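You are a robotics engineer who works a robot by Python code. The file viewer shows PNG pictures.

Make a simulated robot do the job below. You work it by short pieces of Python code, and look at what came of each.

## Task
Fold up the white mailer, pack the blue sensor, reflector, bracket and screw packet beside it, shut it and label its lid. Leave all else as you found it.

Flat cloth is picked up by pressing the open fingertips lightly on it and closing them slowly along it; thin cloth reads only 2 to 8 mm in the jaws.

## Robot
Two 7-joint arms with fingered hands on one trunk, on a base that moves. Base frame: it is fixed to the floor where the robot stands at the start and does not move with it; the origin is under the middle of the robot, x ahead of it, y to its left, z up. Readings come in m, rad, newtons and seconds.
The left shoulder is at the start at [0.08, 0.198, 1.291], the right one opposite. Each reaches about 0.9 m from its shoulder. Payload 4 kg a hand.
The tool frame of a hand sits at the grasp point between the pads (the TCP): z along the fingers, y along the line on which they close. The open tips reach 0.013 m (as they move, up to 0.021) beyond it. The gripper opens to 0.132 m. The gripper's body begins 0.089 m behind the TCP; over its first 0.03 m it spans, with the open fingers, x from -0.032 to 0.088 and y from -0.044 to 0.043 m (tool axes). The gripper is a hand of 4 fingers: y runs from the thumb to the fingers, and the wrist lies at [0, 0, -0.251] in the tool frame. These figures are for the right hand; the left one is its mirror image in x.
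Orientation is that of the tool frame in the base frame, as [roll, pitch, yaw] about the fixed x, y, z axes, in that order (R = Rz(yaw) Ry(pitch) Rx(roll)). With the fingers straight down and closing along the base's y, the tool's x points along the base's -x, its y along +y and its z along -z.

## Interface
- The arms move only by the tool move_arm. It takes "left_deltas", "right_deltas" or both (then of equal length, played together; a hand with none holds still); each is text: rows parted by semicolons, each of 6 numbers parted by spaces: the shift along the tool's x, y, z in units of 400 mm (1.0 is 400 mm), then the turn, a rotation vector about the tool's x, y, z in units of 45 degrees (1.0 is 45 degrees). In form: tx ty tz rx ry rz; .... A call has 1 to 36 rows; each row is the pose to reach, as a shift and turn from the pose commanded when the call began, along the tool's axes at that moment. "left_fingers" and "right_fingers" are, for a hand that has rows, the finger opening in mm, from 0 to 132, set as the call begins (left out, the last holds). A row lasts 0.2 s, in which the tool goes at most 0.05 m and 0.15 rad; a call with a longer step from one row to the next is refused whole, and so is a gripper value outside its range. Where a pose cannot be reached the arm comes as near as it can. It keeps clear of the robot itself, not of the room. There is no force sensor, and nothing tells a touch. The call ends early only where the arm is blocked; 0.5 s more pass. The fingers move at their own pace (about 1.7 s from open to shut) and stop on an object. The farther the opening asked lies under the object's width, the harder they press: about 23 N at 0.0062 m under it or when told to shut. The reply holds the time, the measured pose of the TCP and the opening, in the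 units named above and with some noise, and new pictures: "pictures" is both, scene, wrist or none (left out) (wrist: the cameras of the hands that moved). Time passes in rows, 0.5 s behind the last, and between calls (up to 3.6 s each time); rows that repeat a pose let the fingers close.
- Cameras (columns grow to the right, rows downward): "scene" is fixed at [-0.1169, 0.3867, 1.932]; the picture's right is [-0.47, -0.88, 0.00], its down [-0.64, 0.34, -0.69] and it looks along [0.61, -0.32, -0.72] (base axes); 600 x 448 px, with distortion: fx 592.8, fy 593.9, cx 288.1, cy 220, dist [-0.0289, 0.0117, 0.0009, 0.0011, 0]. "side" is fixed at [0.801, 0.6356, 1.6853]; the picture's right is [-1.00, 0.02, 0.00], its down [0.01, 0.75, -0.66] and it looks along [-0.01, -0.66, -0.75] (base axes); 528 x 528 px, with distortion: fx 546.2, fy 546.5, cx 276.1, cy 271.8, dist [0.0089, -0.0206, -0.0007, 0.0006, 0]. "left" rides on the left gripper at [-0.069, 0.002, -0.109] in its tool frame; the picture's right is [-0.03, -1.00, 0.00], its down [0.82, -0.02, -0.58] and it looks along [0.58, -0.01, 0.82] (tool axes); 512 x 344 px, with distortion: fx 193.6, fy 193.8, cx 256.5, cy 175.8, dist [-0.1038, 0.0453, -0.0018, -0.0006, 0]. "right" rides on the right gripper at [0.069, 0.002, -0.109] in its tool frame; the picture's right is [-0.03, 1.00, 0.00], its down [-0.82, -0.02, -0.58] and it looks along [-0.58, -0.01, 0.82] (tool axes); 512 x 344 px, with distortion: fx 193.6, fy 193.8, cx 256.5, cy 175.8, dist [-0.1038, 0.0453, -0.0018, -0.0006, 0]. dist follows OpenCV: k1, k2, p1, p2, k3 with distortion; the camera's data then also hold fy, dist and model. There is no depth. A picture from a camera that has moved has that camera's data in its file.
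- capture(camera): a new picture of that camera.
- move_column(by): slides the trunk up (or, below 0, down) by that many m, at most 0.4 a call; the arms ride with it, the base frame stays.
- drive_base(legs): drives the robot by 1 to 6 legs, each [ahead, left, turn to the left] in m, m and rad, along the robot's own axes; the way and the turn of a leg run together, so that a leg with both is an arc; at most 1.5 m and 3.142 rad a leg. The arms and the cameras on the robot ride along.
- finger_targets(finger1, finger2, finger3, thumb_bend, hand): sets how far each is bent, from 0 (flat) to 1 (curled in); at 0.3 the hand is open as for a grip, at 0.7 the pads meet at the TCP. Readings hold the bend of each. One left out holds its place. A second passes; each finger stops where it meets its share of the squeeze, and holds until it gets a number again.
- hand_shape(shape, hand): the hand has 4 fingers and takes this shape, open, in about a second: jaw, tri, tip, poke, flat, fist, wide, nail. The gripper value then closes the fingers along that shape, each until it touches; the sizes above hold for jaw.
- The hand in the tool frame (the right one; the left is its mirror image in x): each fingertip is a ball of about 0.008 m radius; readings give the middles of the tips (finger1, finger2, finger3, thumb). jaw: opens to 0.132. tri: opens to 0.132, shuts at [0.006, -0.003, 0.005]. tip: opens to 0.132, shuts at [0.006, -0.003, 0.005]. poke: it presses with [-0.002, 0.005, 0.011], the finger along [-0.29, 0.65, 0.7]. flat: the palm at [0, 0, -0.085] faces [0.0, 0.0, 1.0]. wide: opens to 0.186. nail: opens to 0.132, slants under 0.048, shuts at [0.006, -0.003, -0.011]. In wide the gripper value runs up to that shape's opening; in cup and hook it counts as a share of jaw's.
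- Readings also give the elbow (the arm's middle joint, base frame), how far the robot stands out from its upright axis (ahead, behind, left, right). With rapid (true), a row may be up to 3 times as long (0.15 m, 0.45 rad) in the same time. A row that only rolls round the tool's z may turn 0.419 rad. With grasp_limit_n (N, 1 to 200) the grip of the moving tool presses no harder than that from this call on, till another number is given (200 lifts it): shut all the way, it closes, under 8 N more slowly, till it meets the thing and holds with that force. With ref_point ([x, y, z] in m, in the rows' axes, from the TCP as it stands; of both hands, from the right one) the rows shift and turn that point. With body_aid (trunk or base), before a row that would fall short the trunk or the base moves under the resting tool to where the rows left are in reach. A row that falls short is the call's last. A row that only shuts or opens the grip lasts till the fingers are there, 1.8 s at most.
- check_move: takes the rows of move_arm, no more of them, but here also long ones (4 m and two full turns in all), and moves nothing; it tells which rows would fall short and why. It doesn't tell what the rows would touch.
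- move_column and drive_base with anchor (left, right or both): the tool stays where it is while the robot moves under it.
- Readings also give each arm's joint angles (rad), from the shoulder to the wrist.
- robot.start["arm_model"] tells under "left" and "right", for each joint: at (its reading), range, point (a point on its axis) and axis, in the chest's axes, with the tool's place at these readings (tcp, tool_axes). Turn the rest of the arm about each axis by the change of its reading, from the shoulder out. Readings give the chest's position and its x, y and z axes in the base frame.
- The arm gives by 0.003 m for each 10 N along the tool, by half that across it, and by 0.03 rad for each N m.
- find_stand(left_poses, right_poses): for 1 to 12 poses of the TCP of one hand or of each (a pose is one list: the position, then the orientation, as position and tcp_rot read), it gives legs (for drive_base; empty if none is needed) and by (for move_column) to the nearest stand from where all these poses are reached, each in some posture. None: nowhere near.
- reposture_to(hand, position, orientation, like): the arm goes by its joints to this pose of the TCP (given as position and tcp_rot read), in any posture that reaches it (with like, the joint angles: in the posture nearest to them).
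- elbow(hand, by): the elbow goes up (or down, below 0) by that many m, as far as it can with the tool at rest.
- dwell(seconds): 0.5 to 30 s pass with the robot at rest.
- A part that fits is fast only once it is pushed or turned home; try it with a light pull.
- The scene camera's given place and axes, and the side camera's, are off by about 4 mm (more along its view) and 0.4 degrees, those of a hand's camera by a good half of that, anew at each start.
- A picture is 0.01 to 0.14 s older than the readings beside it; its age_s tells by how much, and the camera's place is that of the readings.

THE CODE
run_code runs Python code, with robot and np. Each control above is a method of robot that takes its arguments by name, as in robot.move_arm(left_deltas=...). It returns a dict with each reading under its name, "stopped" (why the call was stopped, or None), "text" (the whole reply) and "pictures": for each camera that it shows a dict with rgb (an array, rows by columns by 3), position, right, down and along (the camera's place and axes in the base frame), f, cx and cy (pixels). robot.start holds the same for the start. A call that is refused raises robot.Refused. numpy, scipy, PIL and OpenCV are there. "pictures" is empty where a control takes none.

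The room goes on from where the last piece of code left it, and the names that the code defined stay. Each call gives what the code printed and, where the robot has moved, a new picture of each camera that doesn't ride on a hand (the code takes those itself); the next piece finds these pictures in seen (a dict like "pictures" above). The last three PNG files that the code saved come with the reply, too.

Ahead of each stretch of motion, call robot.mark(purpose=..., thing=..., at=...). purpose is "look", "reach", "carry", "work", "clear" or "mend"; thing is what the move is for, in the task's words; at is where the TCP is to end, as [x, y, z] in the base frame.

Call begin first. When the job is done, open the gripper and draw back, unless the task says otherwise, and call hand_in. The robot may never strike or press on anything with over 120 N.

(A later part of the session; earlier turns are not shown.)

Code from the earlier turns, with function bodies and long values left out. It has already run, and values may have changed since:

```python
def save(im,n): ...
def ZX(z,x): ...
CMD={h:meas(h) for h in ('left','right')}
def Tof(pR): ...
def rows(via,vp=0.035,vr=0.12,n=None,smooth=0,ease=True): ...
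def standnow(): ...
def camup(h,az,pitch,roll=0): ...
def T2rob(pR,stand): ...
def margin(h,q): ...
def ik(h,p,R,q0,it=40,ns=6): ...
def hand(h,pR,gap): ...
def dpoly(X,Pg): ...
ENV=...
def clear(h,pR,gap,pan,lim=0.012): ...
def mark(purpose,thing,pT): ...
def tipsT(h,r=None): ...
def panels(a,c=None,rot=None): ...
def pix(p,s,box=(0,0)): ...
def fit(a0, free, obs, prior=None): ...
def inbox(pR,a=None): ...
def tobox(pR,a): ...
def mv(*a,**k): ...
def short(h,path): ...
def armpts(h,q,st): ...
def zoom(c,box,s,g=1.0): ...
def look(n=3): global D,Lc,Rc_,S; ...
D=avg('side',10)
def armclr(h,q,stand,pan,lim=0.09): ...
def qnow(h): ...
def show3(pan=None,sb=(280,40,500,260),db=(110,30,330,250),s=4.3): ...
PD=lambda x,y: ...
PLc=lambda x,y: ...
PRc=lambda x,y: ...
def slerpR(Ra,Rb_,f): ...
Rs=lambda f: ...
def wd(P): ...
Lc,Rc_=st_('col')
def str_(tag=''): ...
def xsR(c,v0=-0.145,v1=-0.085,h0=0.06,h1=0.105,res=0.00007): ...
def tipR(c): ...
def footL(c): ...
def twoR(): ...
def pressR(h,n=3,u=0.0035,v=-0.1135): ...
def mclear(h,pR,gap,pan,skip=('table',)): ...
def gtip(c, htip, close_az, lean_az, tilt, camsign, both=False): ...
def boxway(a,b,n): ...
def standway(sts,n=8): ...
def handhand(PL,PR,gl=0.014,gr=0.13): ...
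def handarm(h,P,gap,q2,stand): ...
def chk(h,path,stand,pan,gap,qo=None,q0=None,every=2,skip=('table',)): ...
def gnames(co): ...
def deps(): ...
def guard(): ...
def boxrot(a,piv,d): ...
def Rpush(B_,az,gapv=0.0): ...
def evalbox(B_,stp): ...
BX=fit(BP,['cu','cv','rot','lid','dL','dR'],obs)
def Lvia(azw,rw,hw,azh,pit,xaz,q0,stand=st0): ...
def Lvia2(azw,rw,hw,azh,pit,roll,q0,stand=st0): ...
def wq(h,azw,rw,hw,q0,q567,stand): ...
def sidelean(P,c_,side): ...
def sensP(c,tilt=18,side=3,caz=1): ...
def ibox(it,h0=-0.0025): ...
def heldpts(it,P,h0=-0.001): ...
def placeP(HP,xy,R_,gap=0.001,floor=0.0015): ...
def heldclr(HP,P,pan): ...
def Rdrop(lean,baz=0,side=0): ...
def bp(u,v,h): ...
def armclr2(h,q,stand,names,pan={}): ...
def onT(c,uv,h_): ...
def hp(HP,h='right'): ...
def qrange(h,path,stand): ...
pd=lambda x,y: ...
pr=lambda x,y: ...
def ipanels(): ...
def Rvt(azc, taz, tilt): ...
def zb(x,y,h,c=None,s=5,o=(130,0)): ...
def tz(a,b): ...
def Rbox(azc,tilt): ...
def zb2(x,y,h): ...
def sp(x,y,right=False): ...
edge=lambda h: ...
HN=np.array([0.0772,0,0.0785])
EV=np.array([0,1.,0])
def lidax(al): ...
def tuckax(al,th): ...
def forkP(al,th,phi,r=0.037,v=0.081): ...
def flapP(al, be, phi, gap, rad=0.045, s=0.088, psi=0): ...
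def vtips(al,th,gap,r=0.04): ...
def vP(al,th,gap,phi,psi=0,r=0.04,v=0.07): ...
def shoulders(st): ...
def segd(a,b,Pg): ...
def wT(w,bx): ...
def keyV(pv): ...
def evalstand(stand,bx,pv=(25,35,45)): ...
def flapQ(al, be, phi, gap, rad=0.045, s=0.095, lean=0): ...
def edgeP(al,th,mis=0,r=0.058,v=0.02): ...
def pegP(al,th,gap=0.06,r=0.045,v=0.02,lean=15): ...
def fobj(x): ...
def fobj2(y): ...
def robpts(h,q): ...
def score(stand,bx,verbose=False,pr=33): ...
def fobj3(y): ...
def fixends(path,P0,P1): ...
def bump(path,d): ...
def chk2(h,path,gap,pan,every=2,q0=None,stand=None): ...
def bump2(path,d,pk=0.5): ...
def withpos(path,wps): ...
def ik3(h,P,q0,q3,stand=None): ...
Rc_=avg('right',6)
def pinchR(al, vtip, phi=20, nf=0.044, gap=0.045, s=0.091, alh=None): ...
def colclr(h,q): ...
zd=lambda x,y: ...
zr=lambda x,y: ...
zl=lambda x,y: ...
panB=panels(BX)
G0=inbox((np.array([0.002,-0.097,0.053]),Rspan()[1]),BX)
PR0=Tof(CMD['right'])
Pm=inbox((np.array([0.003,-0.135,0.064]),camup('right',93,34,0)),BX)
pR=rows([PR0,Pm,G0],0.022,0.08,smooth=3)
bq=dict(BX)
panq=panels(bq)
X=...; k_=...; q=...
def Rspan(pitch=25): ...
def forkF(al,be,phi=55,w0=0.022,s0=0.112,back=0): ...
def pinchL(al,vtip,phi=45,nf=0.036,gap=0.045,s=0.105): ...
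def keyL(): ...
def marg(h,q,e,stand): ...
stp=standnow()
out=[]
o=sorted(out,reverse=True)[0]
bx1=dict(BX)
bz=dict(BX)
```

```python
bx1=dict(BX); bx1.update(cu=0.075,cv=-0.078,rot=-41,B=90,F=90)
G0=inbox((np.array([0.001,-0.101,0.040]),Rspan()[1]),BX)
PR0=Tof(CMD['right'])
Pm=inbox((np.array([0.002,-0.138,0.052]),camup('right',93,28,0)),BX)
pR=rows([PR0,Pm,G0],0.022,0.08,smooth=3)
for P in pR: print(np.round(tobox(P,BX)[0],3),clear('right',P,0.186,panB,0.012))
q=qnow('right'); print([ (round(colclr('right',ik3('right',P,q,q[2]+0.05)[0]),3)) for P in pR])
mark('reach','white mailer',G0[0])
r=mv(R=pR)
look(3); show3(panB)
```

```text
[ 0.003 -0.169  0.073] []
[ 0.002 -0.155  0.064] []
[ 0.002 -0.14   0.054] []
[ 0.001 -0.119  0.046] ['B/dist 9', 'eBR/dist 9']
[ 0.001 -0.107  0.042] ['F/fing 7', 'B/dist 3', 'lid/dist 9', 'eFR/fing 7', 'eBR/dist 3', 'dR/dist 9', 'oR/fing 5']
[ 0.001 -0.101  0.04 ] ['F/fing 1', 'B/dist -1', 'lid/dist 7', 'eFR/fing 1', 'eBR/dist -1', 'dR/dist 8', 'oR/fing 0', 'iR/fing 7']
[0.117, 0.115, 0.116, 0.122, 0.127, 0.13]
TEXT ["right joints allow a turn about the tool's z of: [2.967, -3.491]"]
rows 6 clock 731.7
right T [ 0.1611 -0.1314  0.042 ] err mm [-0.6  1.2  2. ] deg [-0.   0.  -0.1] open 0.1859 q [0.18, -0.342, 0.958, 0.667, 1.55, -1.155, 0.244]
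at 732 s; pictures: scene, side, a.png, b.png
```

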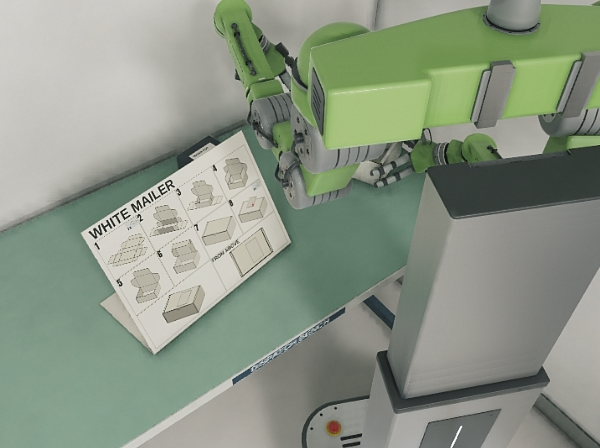

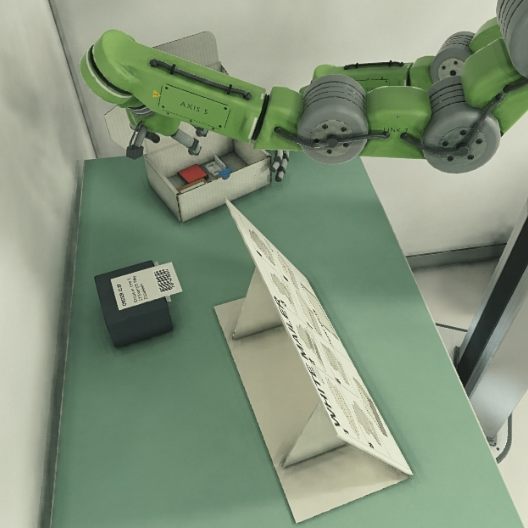

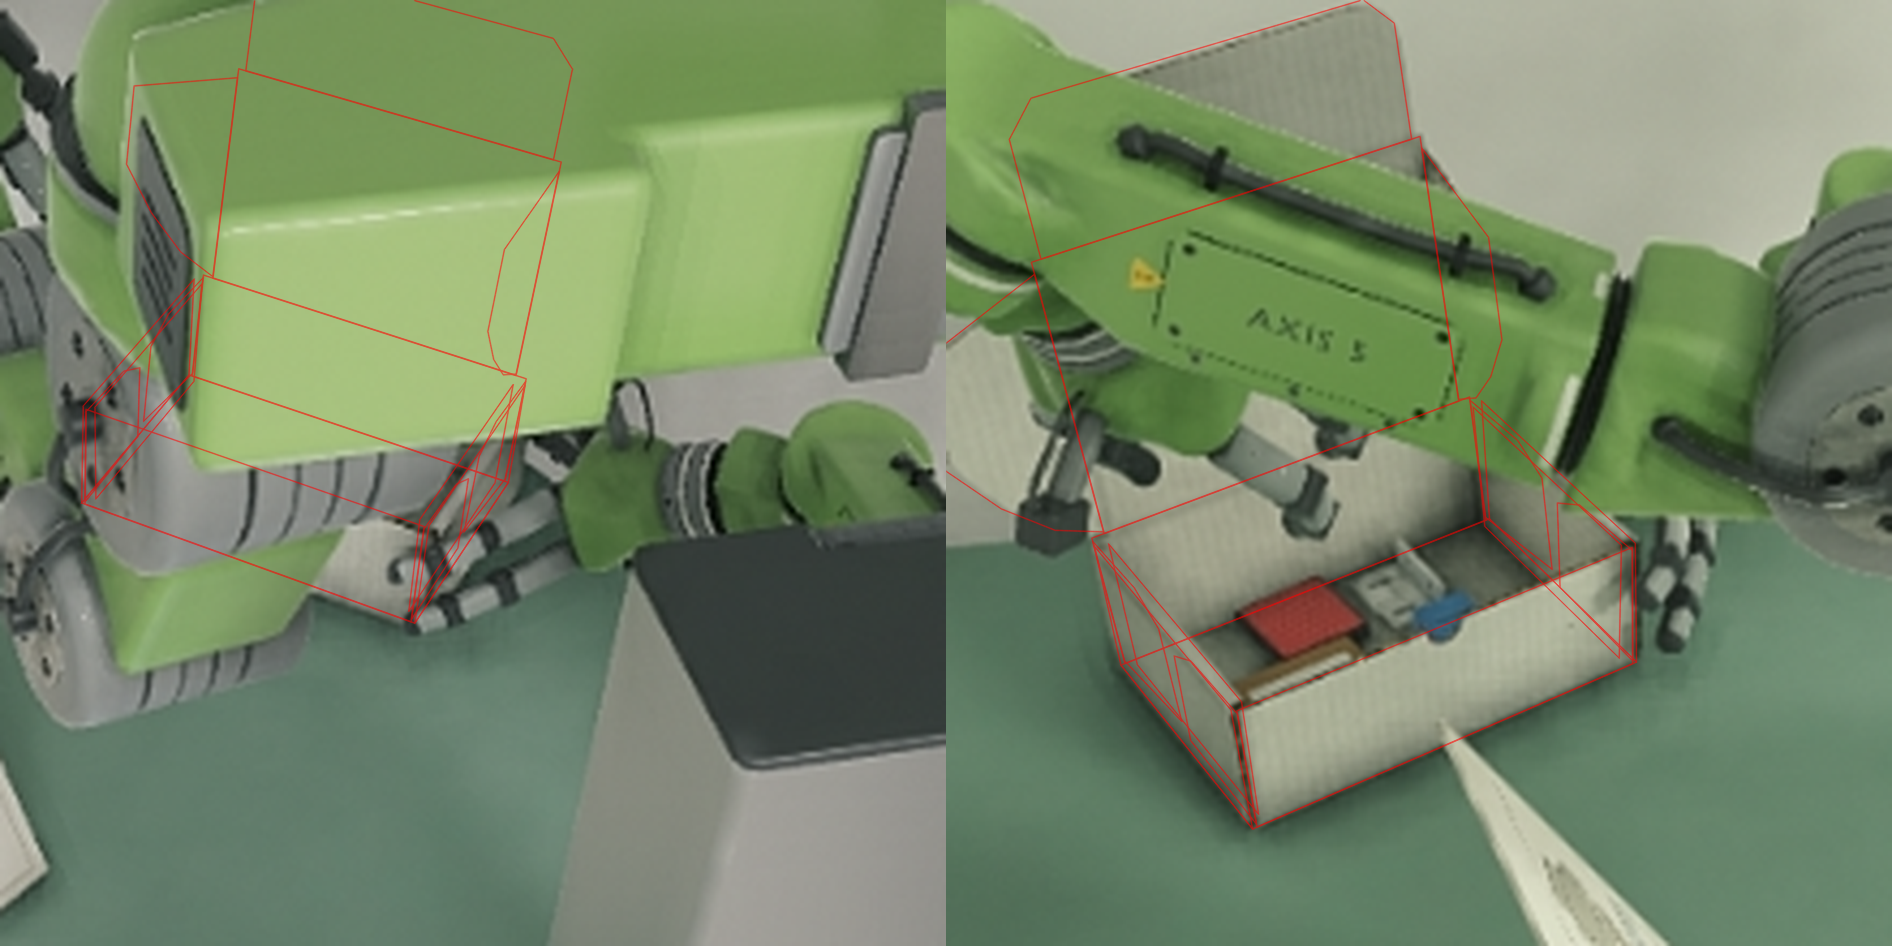

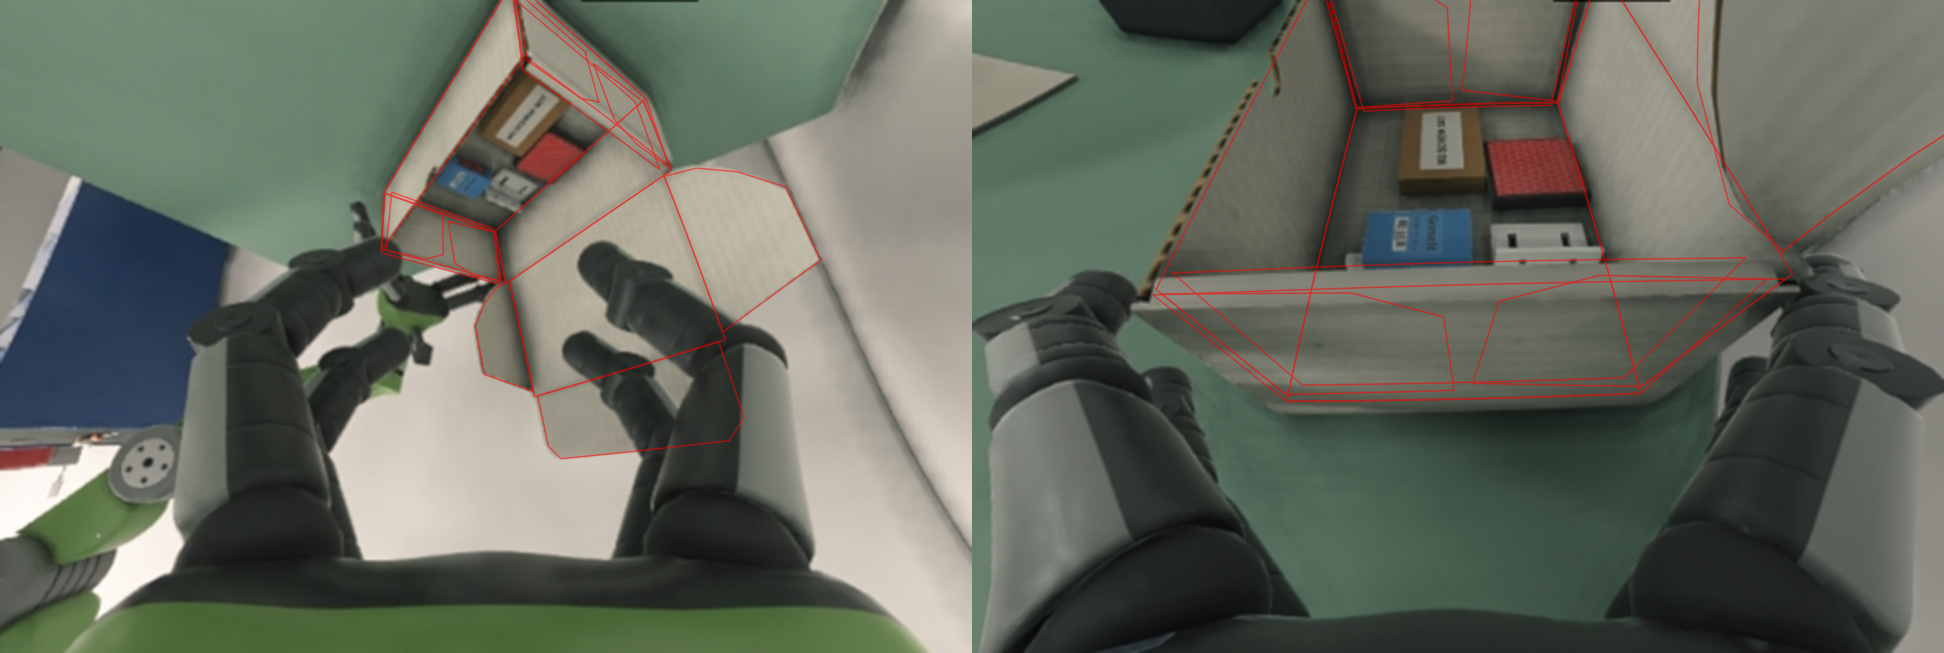

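```python
PR0=Tof(CMD['right'])
r=mv(R=[PR0]*2,rf=150,grasp_limit_n=16)
print(r['right_fingertips'],r['right_bend'])
look(4); show3(panB)
```

```text
TEXT ["right joints allow a turn about the tool's z of: [2.967, -3.491]"]
rows 2 clock 733.2
right T [ 0.1606 -0.1316  0.0423] err mm [-1.   1.1  2.3] deg [-0.1 -0.2 -0.3] open 0.1636 q [0.182, -0.342, 0.956, 0.667, 1.55, -1.155, 0.241]
[[0.0181, 0.0969, -0.0084], [-0.0184, 0.0878, -0.0034], [-0.0181, -0.0828, -0.0004], [0.0183, -0.087, -0.0032]] [0.08, 0.17, 0.22, 0.11]
at 733 s; pictures: scene, side, a.png, b.png
```

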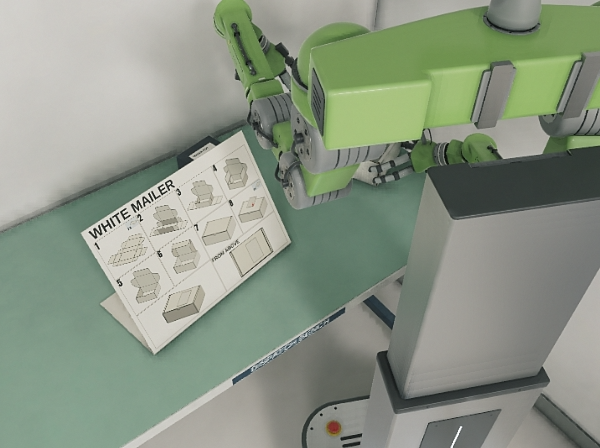

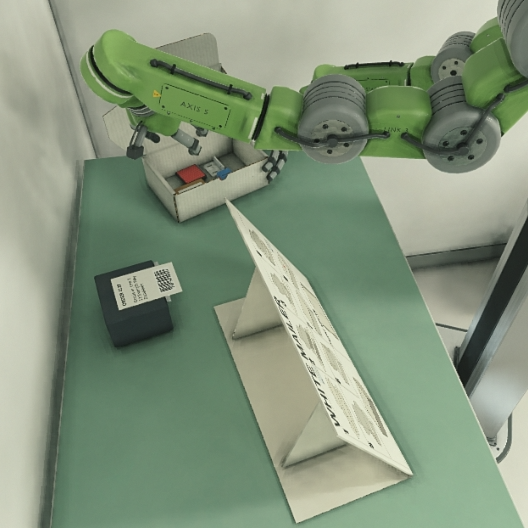

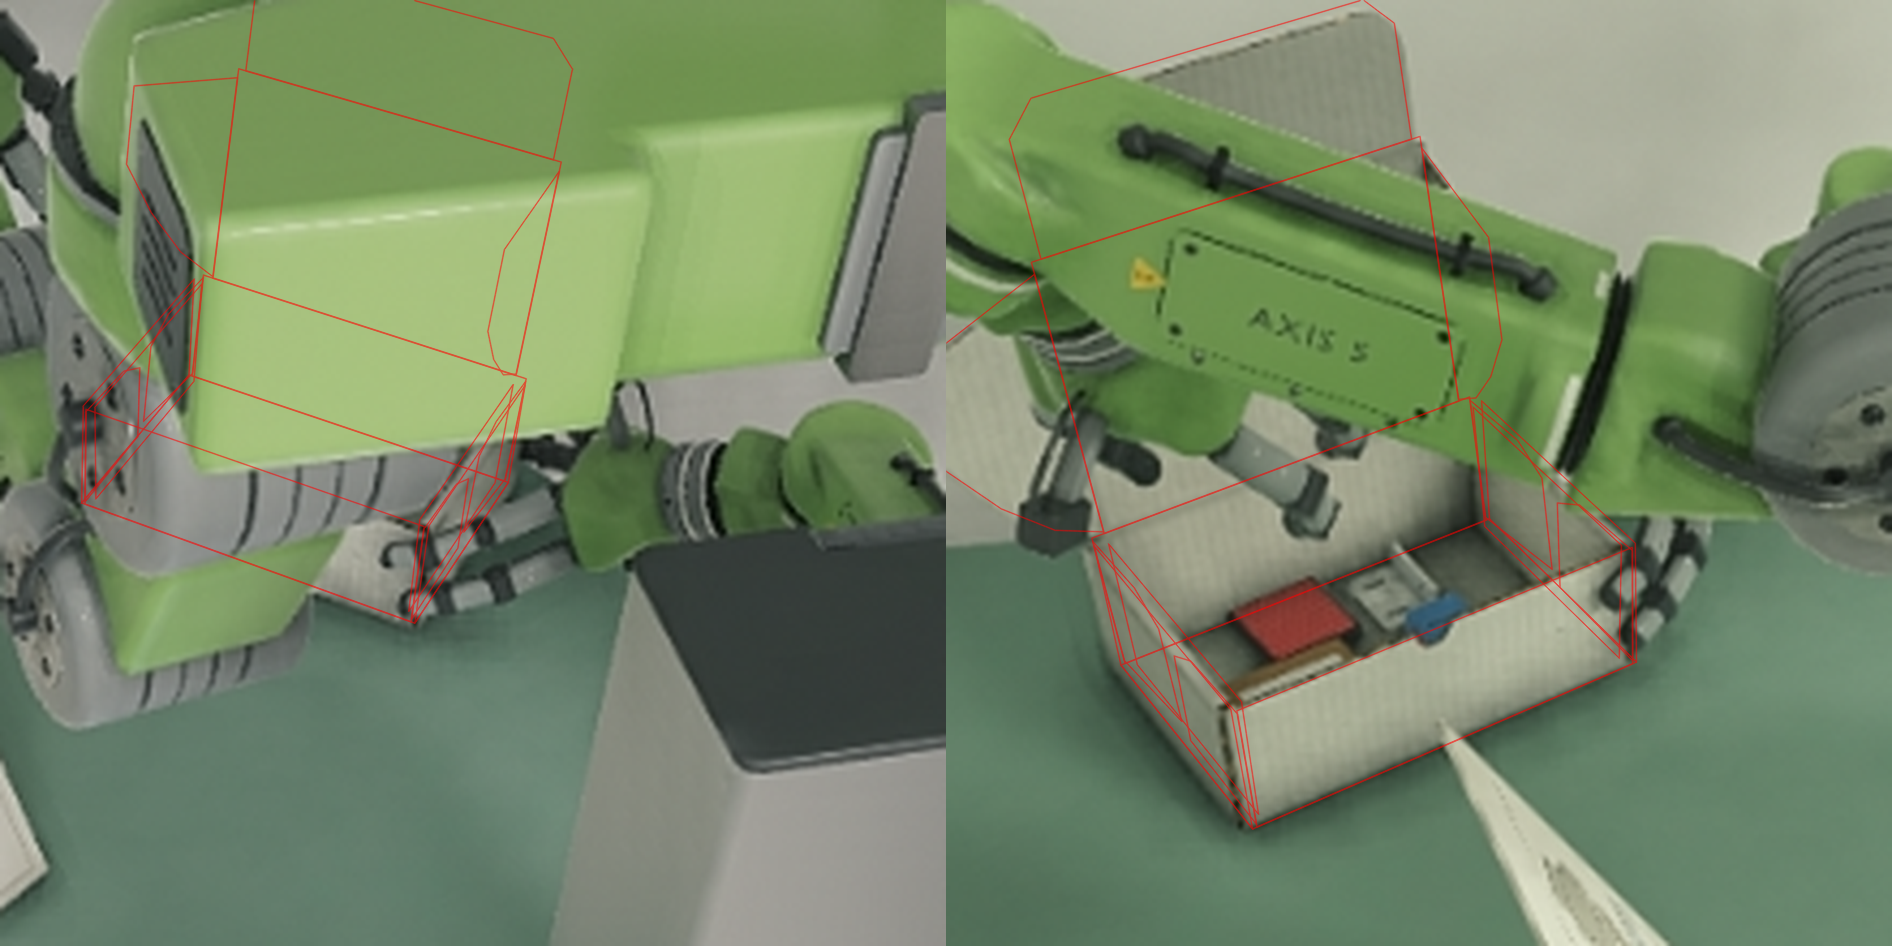

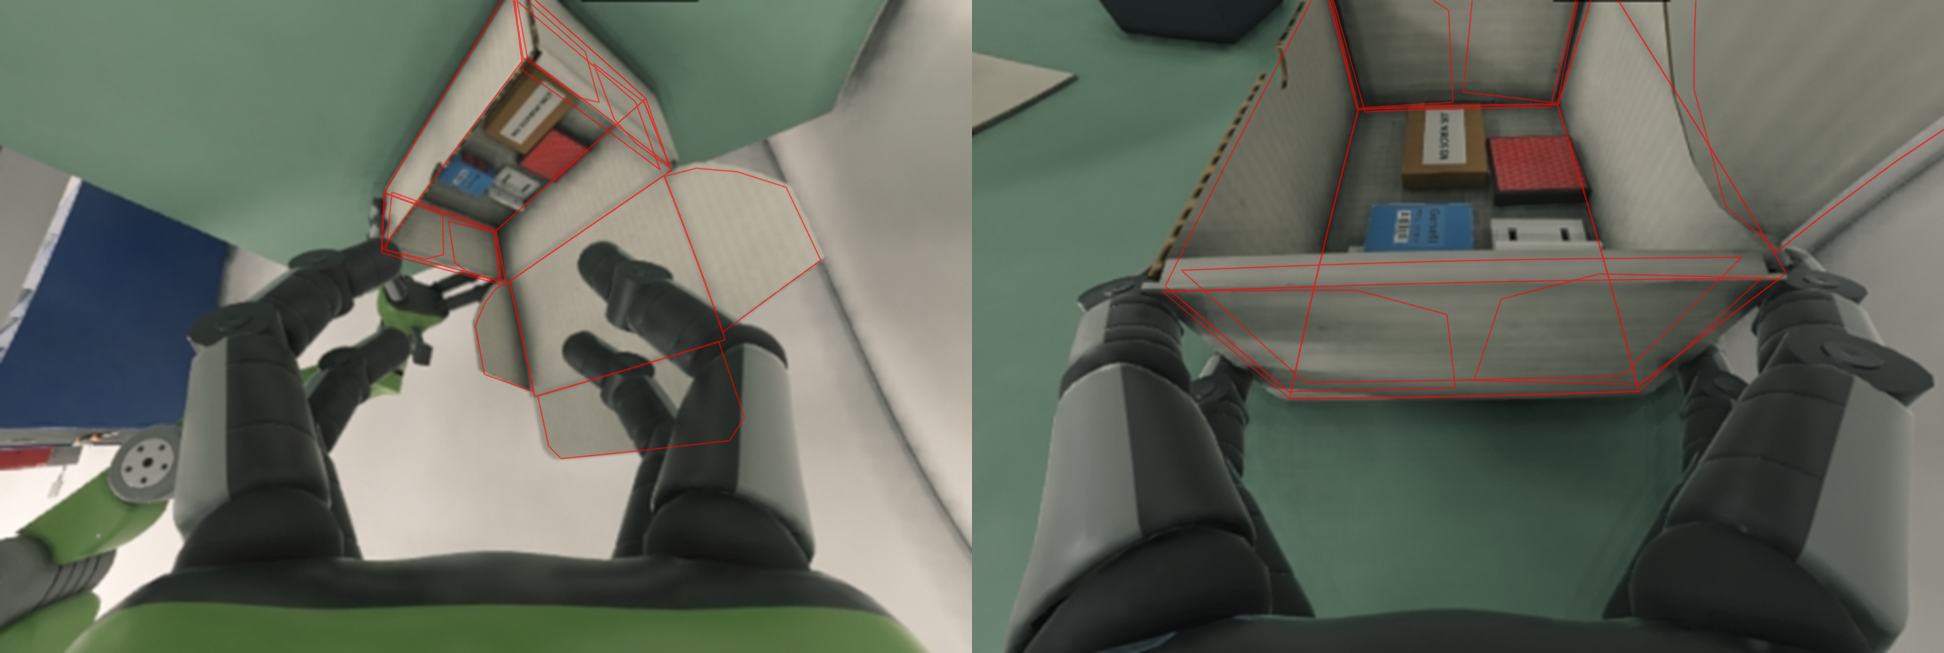

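```python
obs=[(Rc_,PRc(1283,398),'oR',(-0.0775,-0.1175)),(Rc_,PRc(1644,393),'oR',(0.0775,-0.1175)),(Rc_,PRc(1150,280),'F',(-0.156,-0.115)),(Rc_,PRc(1781,268),'B',(0.156,-0.115)),
     (Rc_,PRc(1358,106),'base',(-0.076,0.109)),(Rc_,PRc(1557,101),'base',(0.076,0.109)),(Rc_,PRc(1935,126),'lid',(0.156,-0.108),(0.304,-0.108)),
     (Lc,PLc(536,55),'F',(-0.156,0.115)),(Lc,PLc(677,163),'B',(0.156,0.115)),(Lc,PLc(823,258),'dL',(0.274,0.178)),(Lc,PLc(483,374),'dR',(0.274,-0.178)),
     (D,PD(1240,826),'F',(-0.0775,0.115)),(D,PD(1224,709),'F',(-0.156,0.115))]
a_=fit(BX,['cu','cv','rot','B','F','lid'],obs); BX.update(a_); panB=panels(BX)
Grel=tobox(Tof(CMD['right']),BX); print(np.round(Grel[0],4))
bx1={**BX,'cu':0.075,'cv':-0.078,'rot':-41}
def bxmix(a,b,t): o=dict(a); o.update({k:a[k]+(b[k]-a[k])*t for k in ('cu','cv','rot')}); return o
dn=[inbox(Grel,bxmix(BX,bx1,t)) for t in np.linspace(0,1,30)]
pR=rows(dn,0.016,0.06); print(len(pR))
q=qnow('right'); PL=Tof(CMD['left'])
for t in np.linspace(0,1,7):
    b_=bxmix(BX,bx1,t); P=inbox(Grel,b_); q,e=ik('right',*T2rob(P,stp),q); pn=panels(b_)
    print(round(t,2),marg('right',q,e,stp)[1],round(colclr('right',ik3('right',P,q,1.05)[0]),3),'L',mclear('left',PL,0.06,pn),armclr('left',qnow('left'),stp,pn,0.12),min(round(float(dpoly(v_,ENV['board']).min()),3) for v_ in pn.values()))
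print(short('right',pR))
```

```text
{'cu': (0.2574, 0.0005), 'cv': (-0.0927, 0.0007), 'rot': (-68.4946, 0.2294), 'B': (83.4756, 1.0824), 'F': (89.5543, 0.9695), 'lid': (-1.0075, 1.6421)} rms 1.36 max 3.19
[ 0.0021 -0.1037  0.04  ]
12
0.0 e0.000 [0.2, -0.3, 0.9, 0.7, 1.5, -1.2, 0.3] d0.53 col0.14 {} 0.131 L (0.139, 'board/fing') {} 0.28
0.17 e0.000 [0.3, -0.3, 0.8, 0.8, 1.6, -1.4, 0.3] d0.53 col0.14 {} 0.13 L (0.139, 'board/fing') {} 0.253
0.33 e0.000 [0.3, -0.3, 0.8, 0.8, 1.6, -1.5, 0.3] d0.54 col0.14 {} 0.131 L (0.125, 'dL/tip') {} 0.229
0.5 e0.000 [0.4, -0.2, 0.7, 0.8, 1.7, -1.7, 0.3] d0.54 col0.15 {} 0.135 L (0.098, 'dL/tip') {} 0.209
0.67 e0.000 [0.5, -0.2, 0.7, 0.8, 1.7, -1.9, 0.4] d0.54 col0.15 {} 0.14 L (0.079, 'dL/tip') {} 0.194
0.83 e0.000 [0.5, -0.2, 0.7, 0.8, 1.8, -2.1, 0.4] d0.55 col0.16 {'wall': 0.13} 0.146 L (0.075, 'dL/tip') {} 0.181
1.0 e0.000 [0.6, -0.1, 0.7, 0.8, 1.8, -2.2, 0.4] d0.55 col0.16 {'wall': 0.114} 0.153 L (0.08, 'dL/tip') {} 0.175
every row is in reach
at 733 s; pictures: scene, side
```

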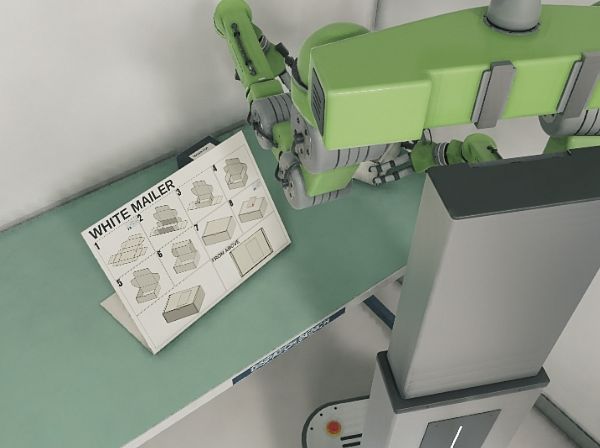

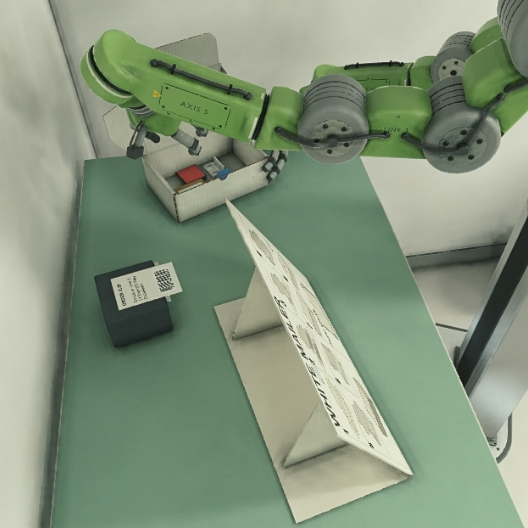

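```python
pR=rows(dn,0.013,0.05)
mark('carry','white mailer',pR[-1][0])
r=mv(R=pR)
print(r['right_fingertips'])
BX.update(bx1); panB=panels(BX)
look(4); show3(panB,db=(170,30,390,250))
```

```text
TEXT ["right joints allow a turn about the tool's z of: [2.793, -3.491]"]
rows 14 clock 736.7
right T [ 0.0078 -0.1573  0.042 ] err mm [-0.8  0.4  2. ] deg [-0.1 -0.2 -0.4] open 0.1611 q [0.576, -0.223, 0.979, 0.48, 1.784, -2.143, 0.279]
[[0.0181, 0.0928, -0.0056], [-0.0177, 0.0847, -0.0023], [-0.0184, -0.0789, 0.0012], [0.0198, -0.0797, -0.0003]]
at 737 s; pictures: scene, side, a.png, b.png
```

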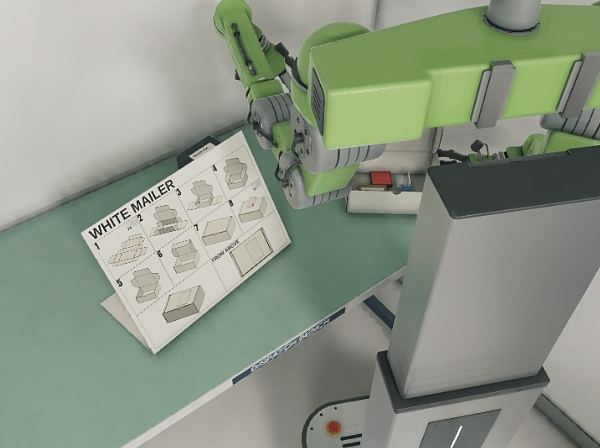

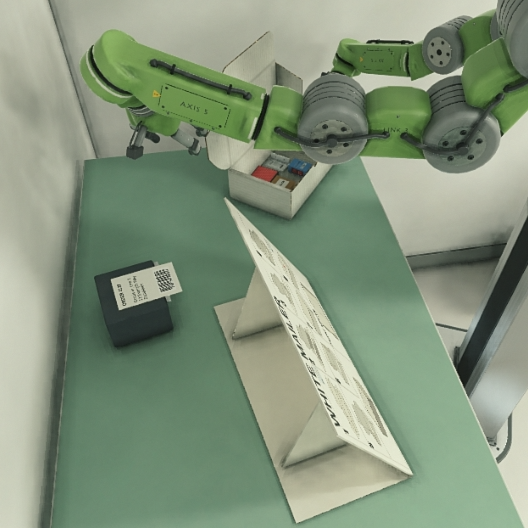

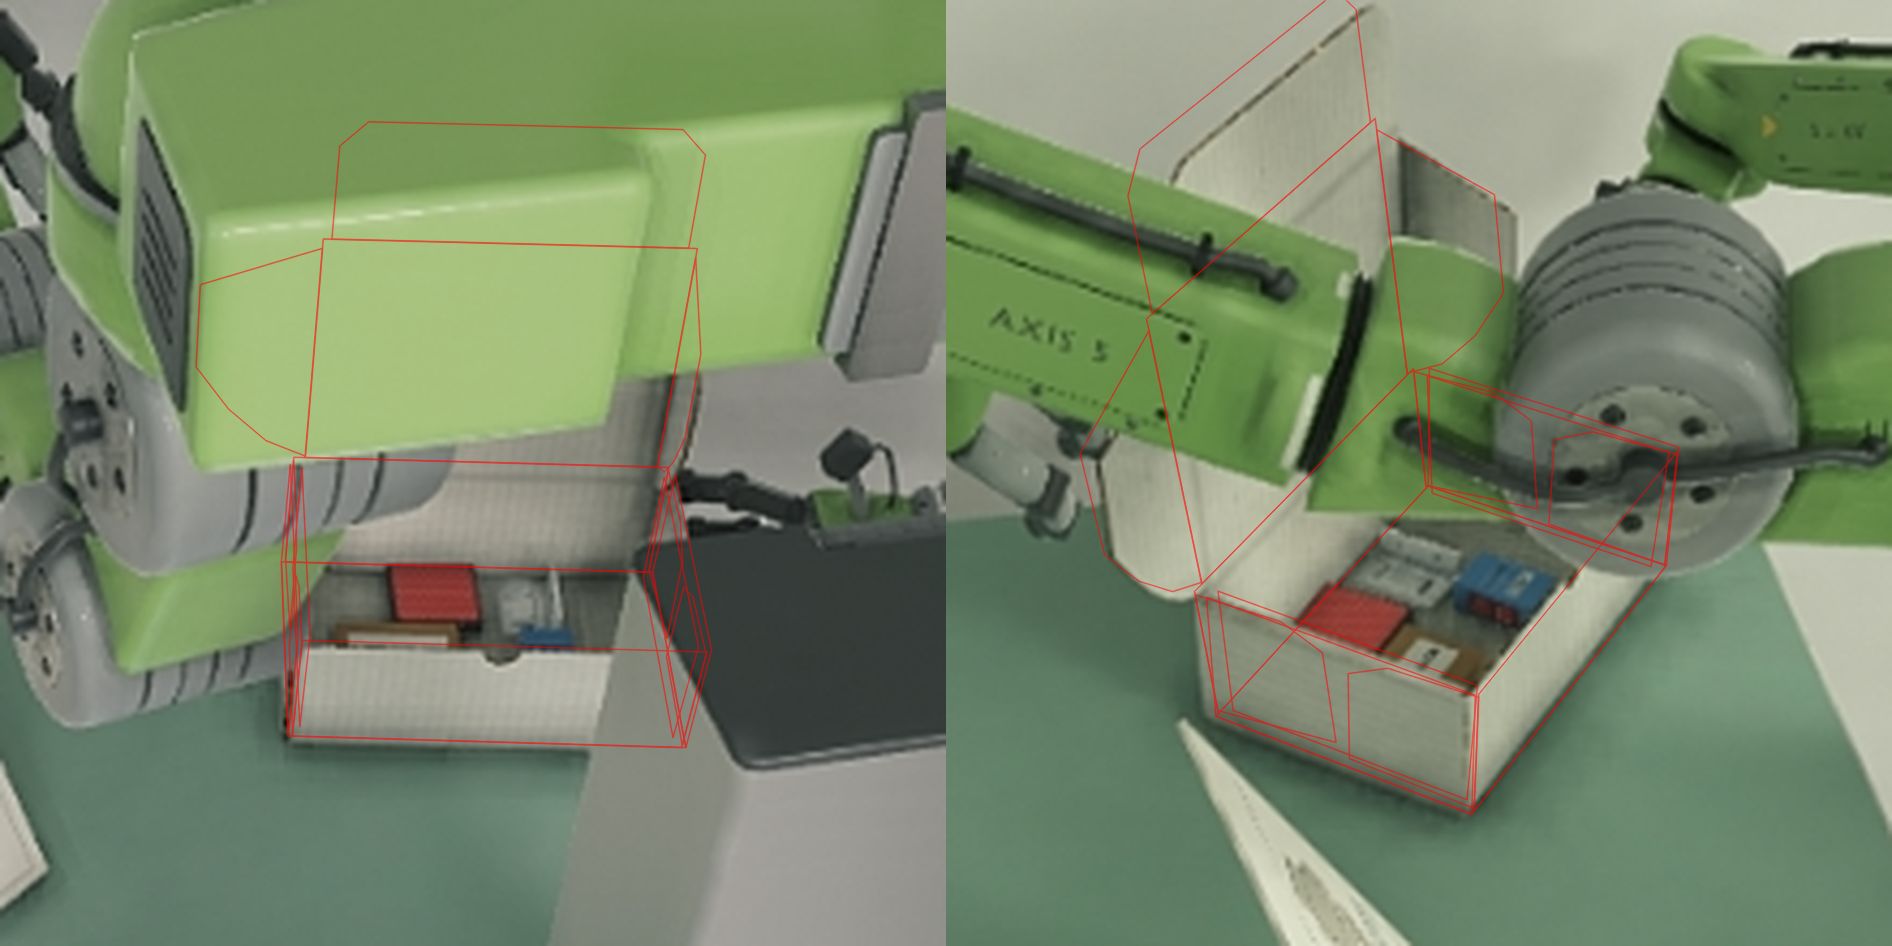

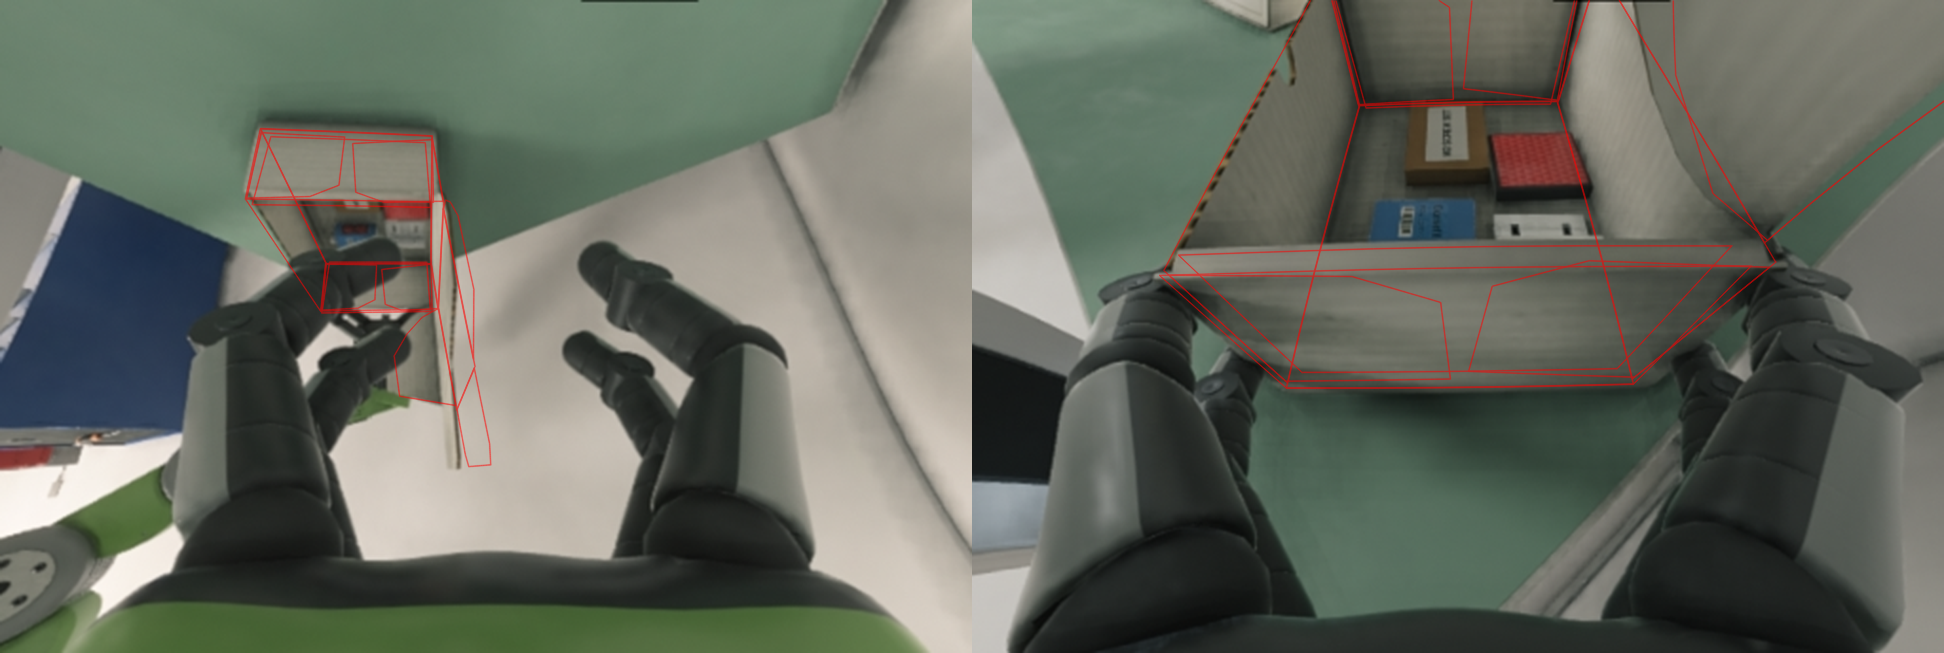

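```python
look(6)
PD=lambda x,y: pix((x-946,y),4.3,(170,30))
save(zoom(Rc_,(40,0,500,230),4.2),'a.png'); save(zoom(Lc,(110,50,290,260),5.5),'b.png')
print(tipsT('right'))
```

```text
[[ 0.0797 -0.2158  0.0611]
 [ 0.0658 -0.2198  0.0272]
 [-0.0564 -0.1109  0.0245]
 [-0.0474 -0.0991  0.0598]]
at 737 s; pictures: a.png, b.png
```

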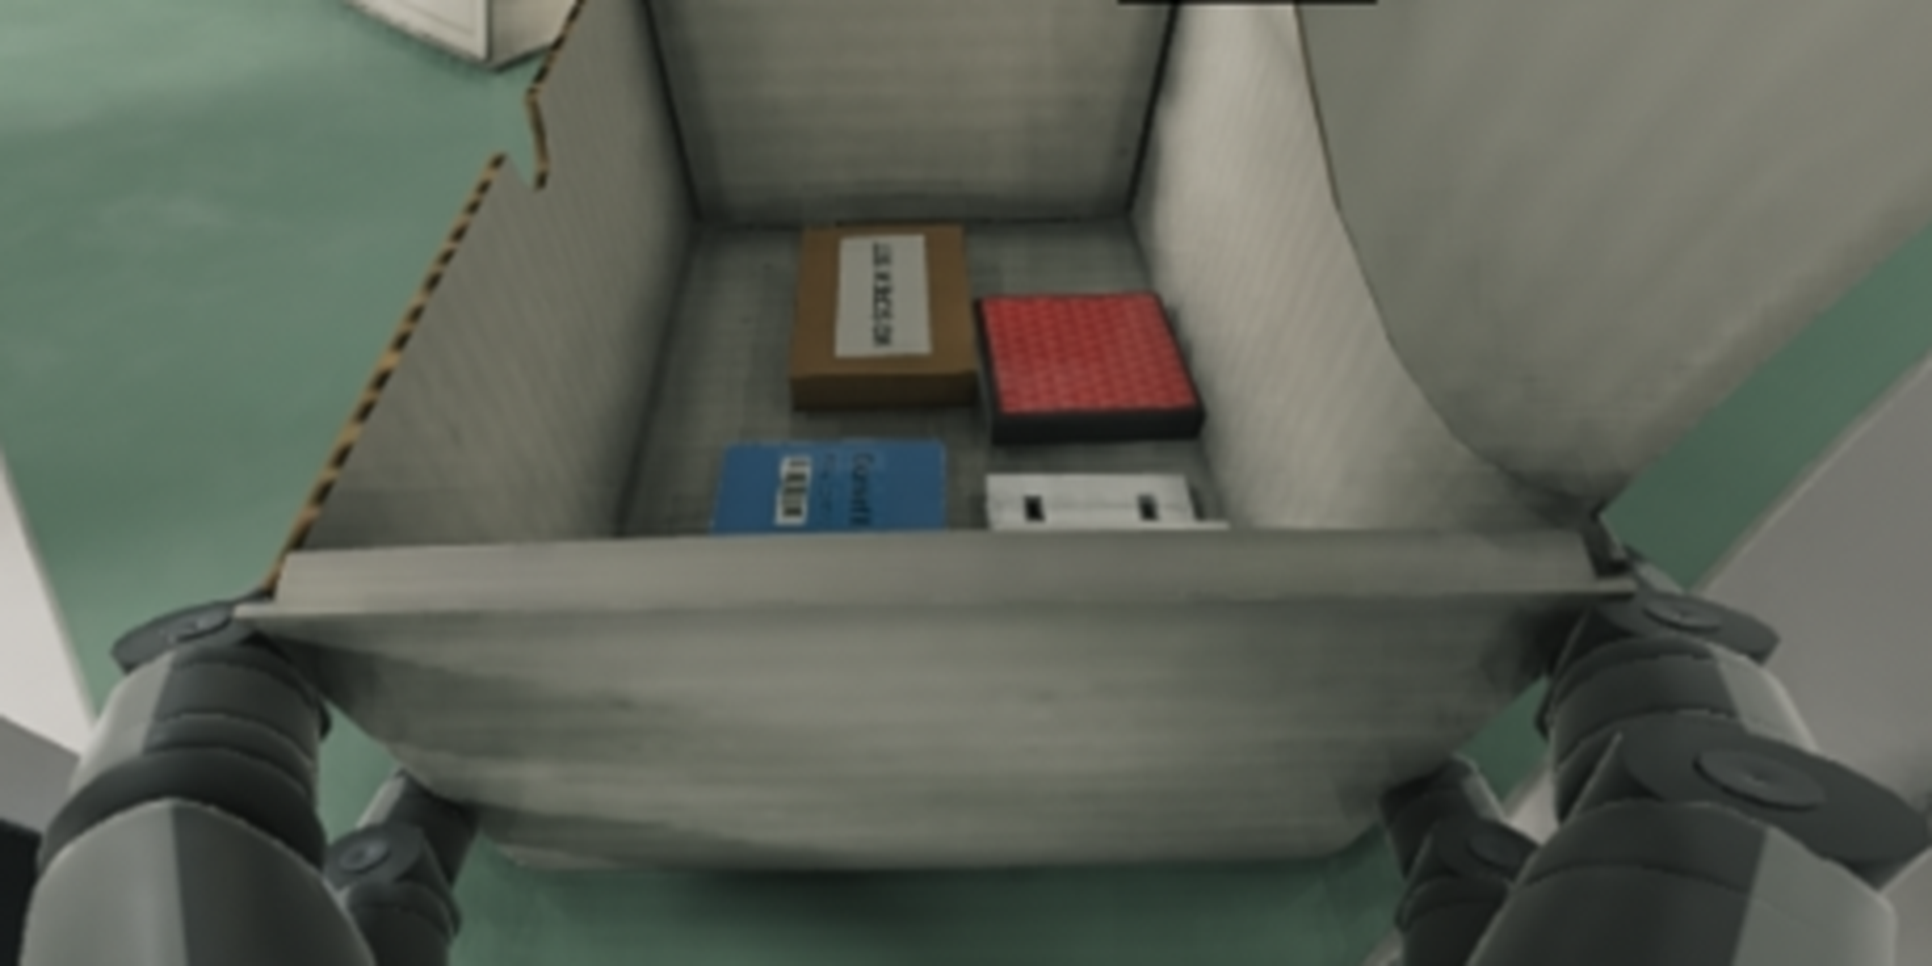

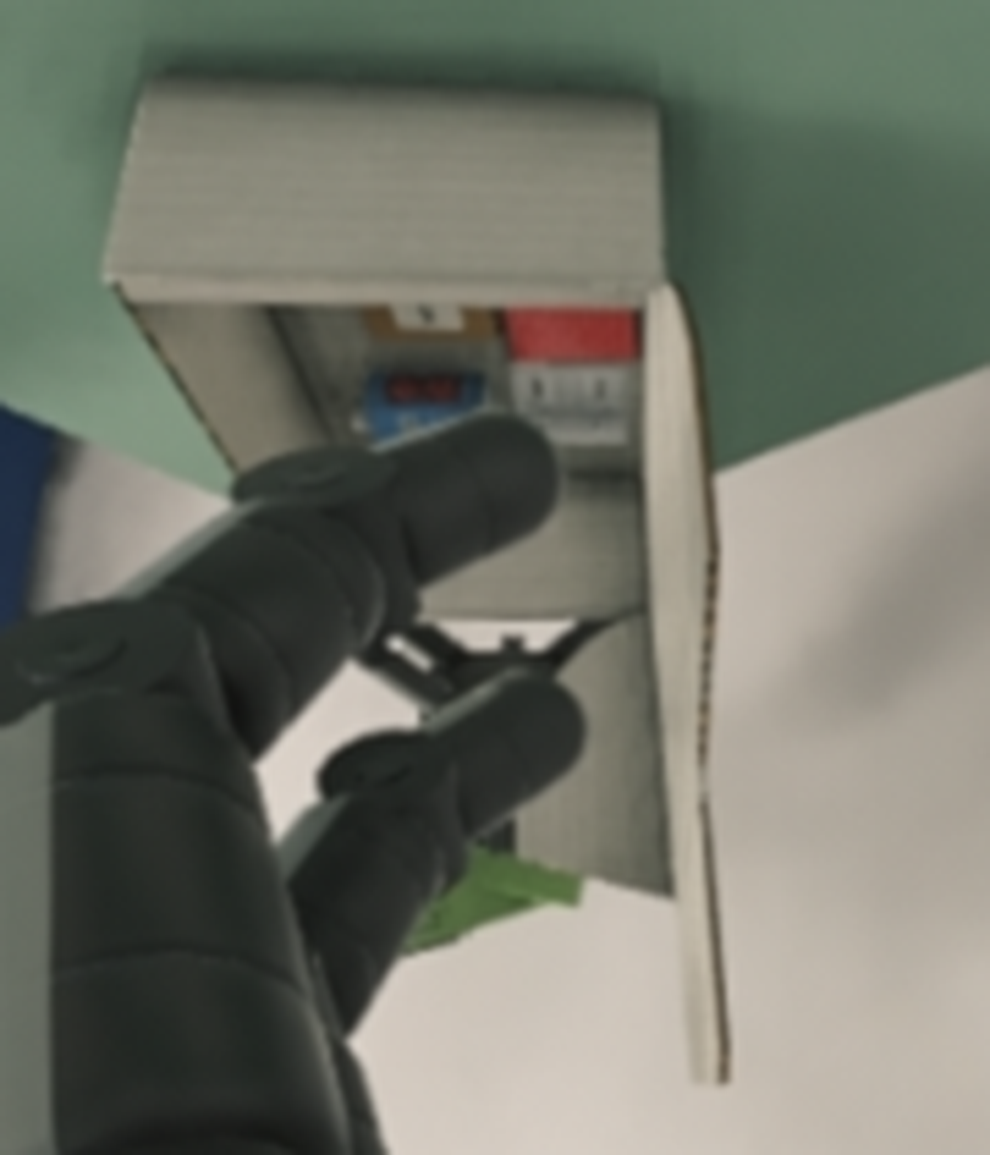

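```python
zr=lambda x,y: pix((x,y),4.2,(40,0)); zl=lambda x,y: pix((x,y),5.5,(110,50))
obs=[(Rc_,zr(525,865),'oR',(-0.0775,-0.1175)),(Rc_,zr(1335,852),'oR',(0.0775,-0.1175)),(Rc_,zr(270,592),'F',(-0.156,-0.115)),(Rc_,zr(1612,565),'B',(0.156,-0.115)),
     (Rc_,zr(238,612),'oR',(-0.0775,-0.197)),(Rc_,zr(1632,586),'oR',(0.0775,-0.197)),
     (Rc_,zr(695,218),'base',(-0.076,0.109)),(Rc_,zr(1131,215),'base',(0.076,0.109)),(Rc_,zr(1900,228),'lid',(0.156,-0.108),(0.304,-0.108)),(Rc_,zr(1338,203),'dR',(0.19,-0.157),(0.219,-0.178)),
     (Lc,zl(147,82),'oL',(-0.0775,0.1175)),(Lc,zl(657,104),'oL',(0.0775,0.1175)),(Lc,zl(105,274),'oL',(-0.0775,0.197)),(Lc,zl(714,555),'dL',(0.219,0.178),(0.274,0.178)),(Lc,zl(703,790),'dL',(0.219,0.178),(0.274,0.178)),
     (Lc,zl(724,1075),'tuck',(0.304,0.103),(0.362,0.103)),(Lc,zl(672,895),'lid',(0.156,-0.108),(0.304,-0.108)),
     (D,PD(1472,813),'F',(-0.0775,0.115)),(D,PD(1474,693),'F',(-0.156,0.115))]
a_=fit({**BX,'B':90,'lid':0},['cu','cv','rot','B','F','lid','dR','dL'],obs); BX.update(a_); panB=panels(BX)
print(np.round([tobox((x,np.eye(3)),BX)[0] for x in tipsT('right')],4))
show3(panB,db=(170,30,390,250))
```

```text
{'cu': (0.0782, 0.0005), 'cv': (-0.0788, 0.0005), 'rot': (-40.9117, 0.2124), 'B': (85.2126, 1.1639), 'F': (88.3892, 1.0849), 'lid': (4.3334, 1.6357), 'dR': (78.9687, 5.1543), 'dL': (1.6057, 1.2013)} rms 1.62 max 4.49
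[[ 0.0908 -0.1025  0.0611]
 [ 0.0829 -0.1147  0.0272]
 [-0.0807 -0.1124  0.0245]
 [-0.0817 -0.0976  0.0598]]
at 737 s; pictures: a.png, b.png
```

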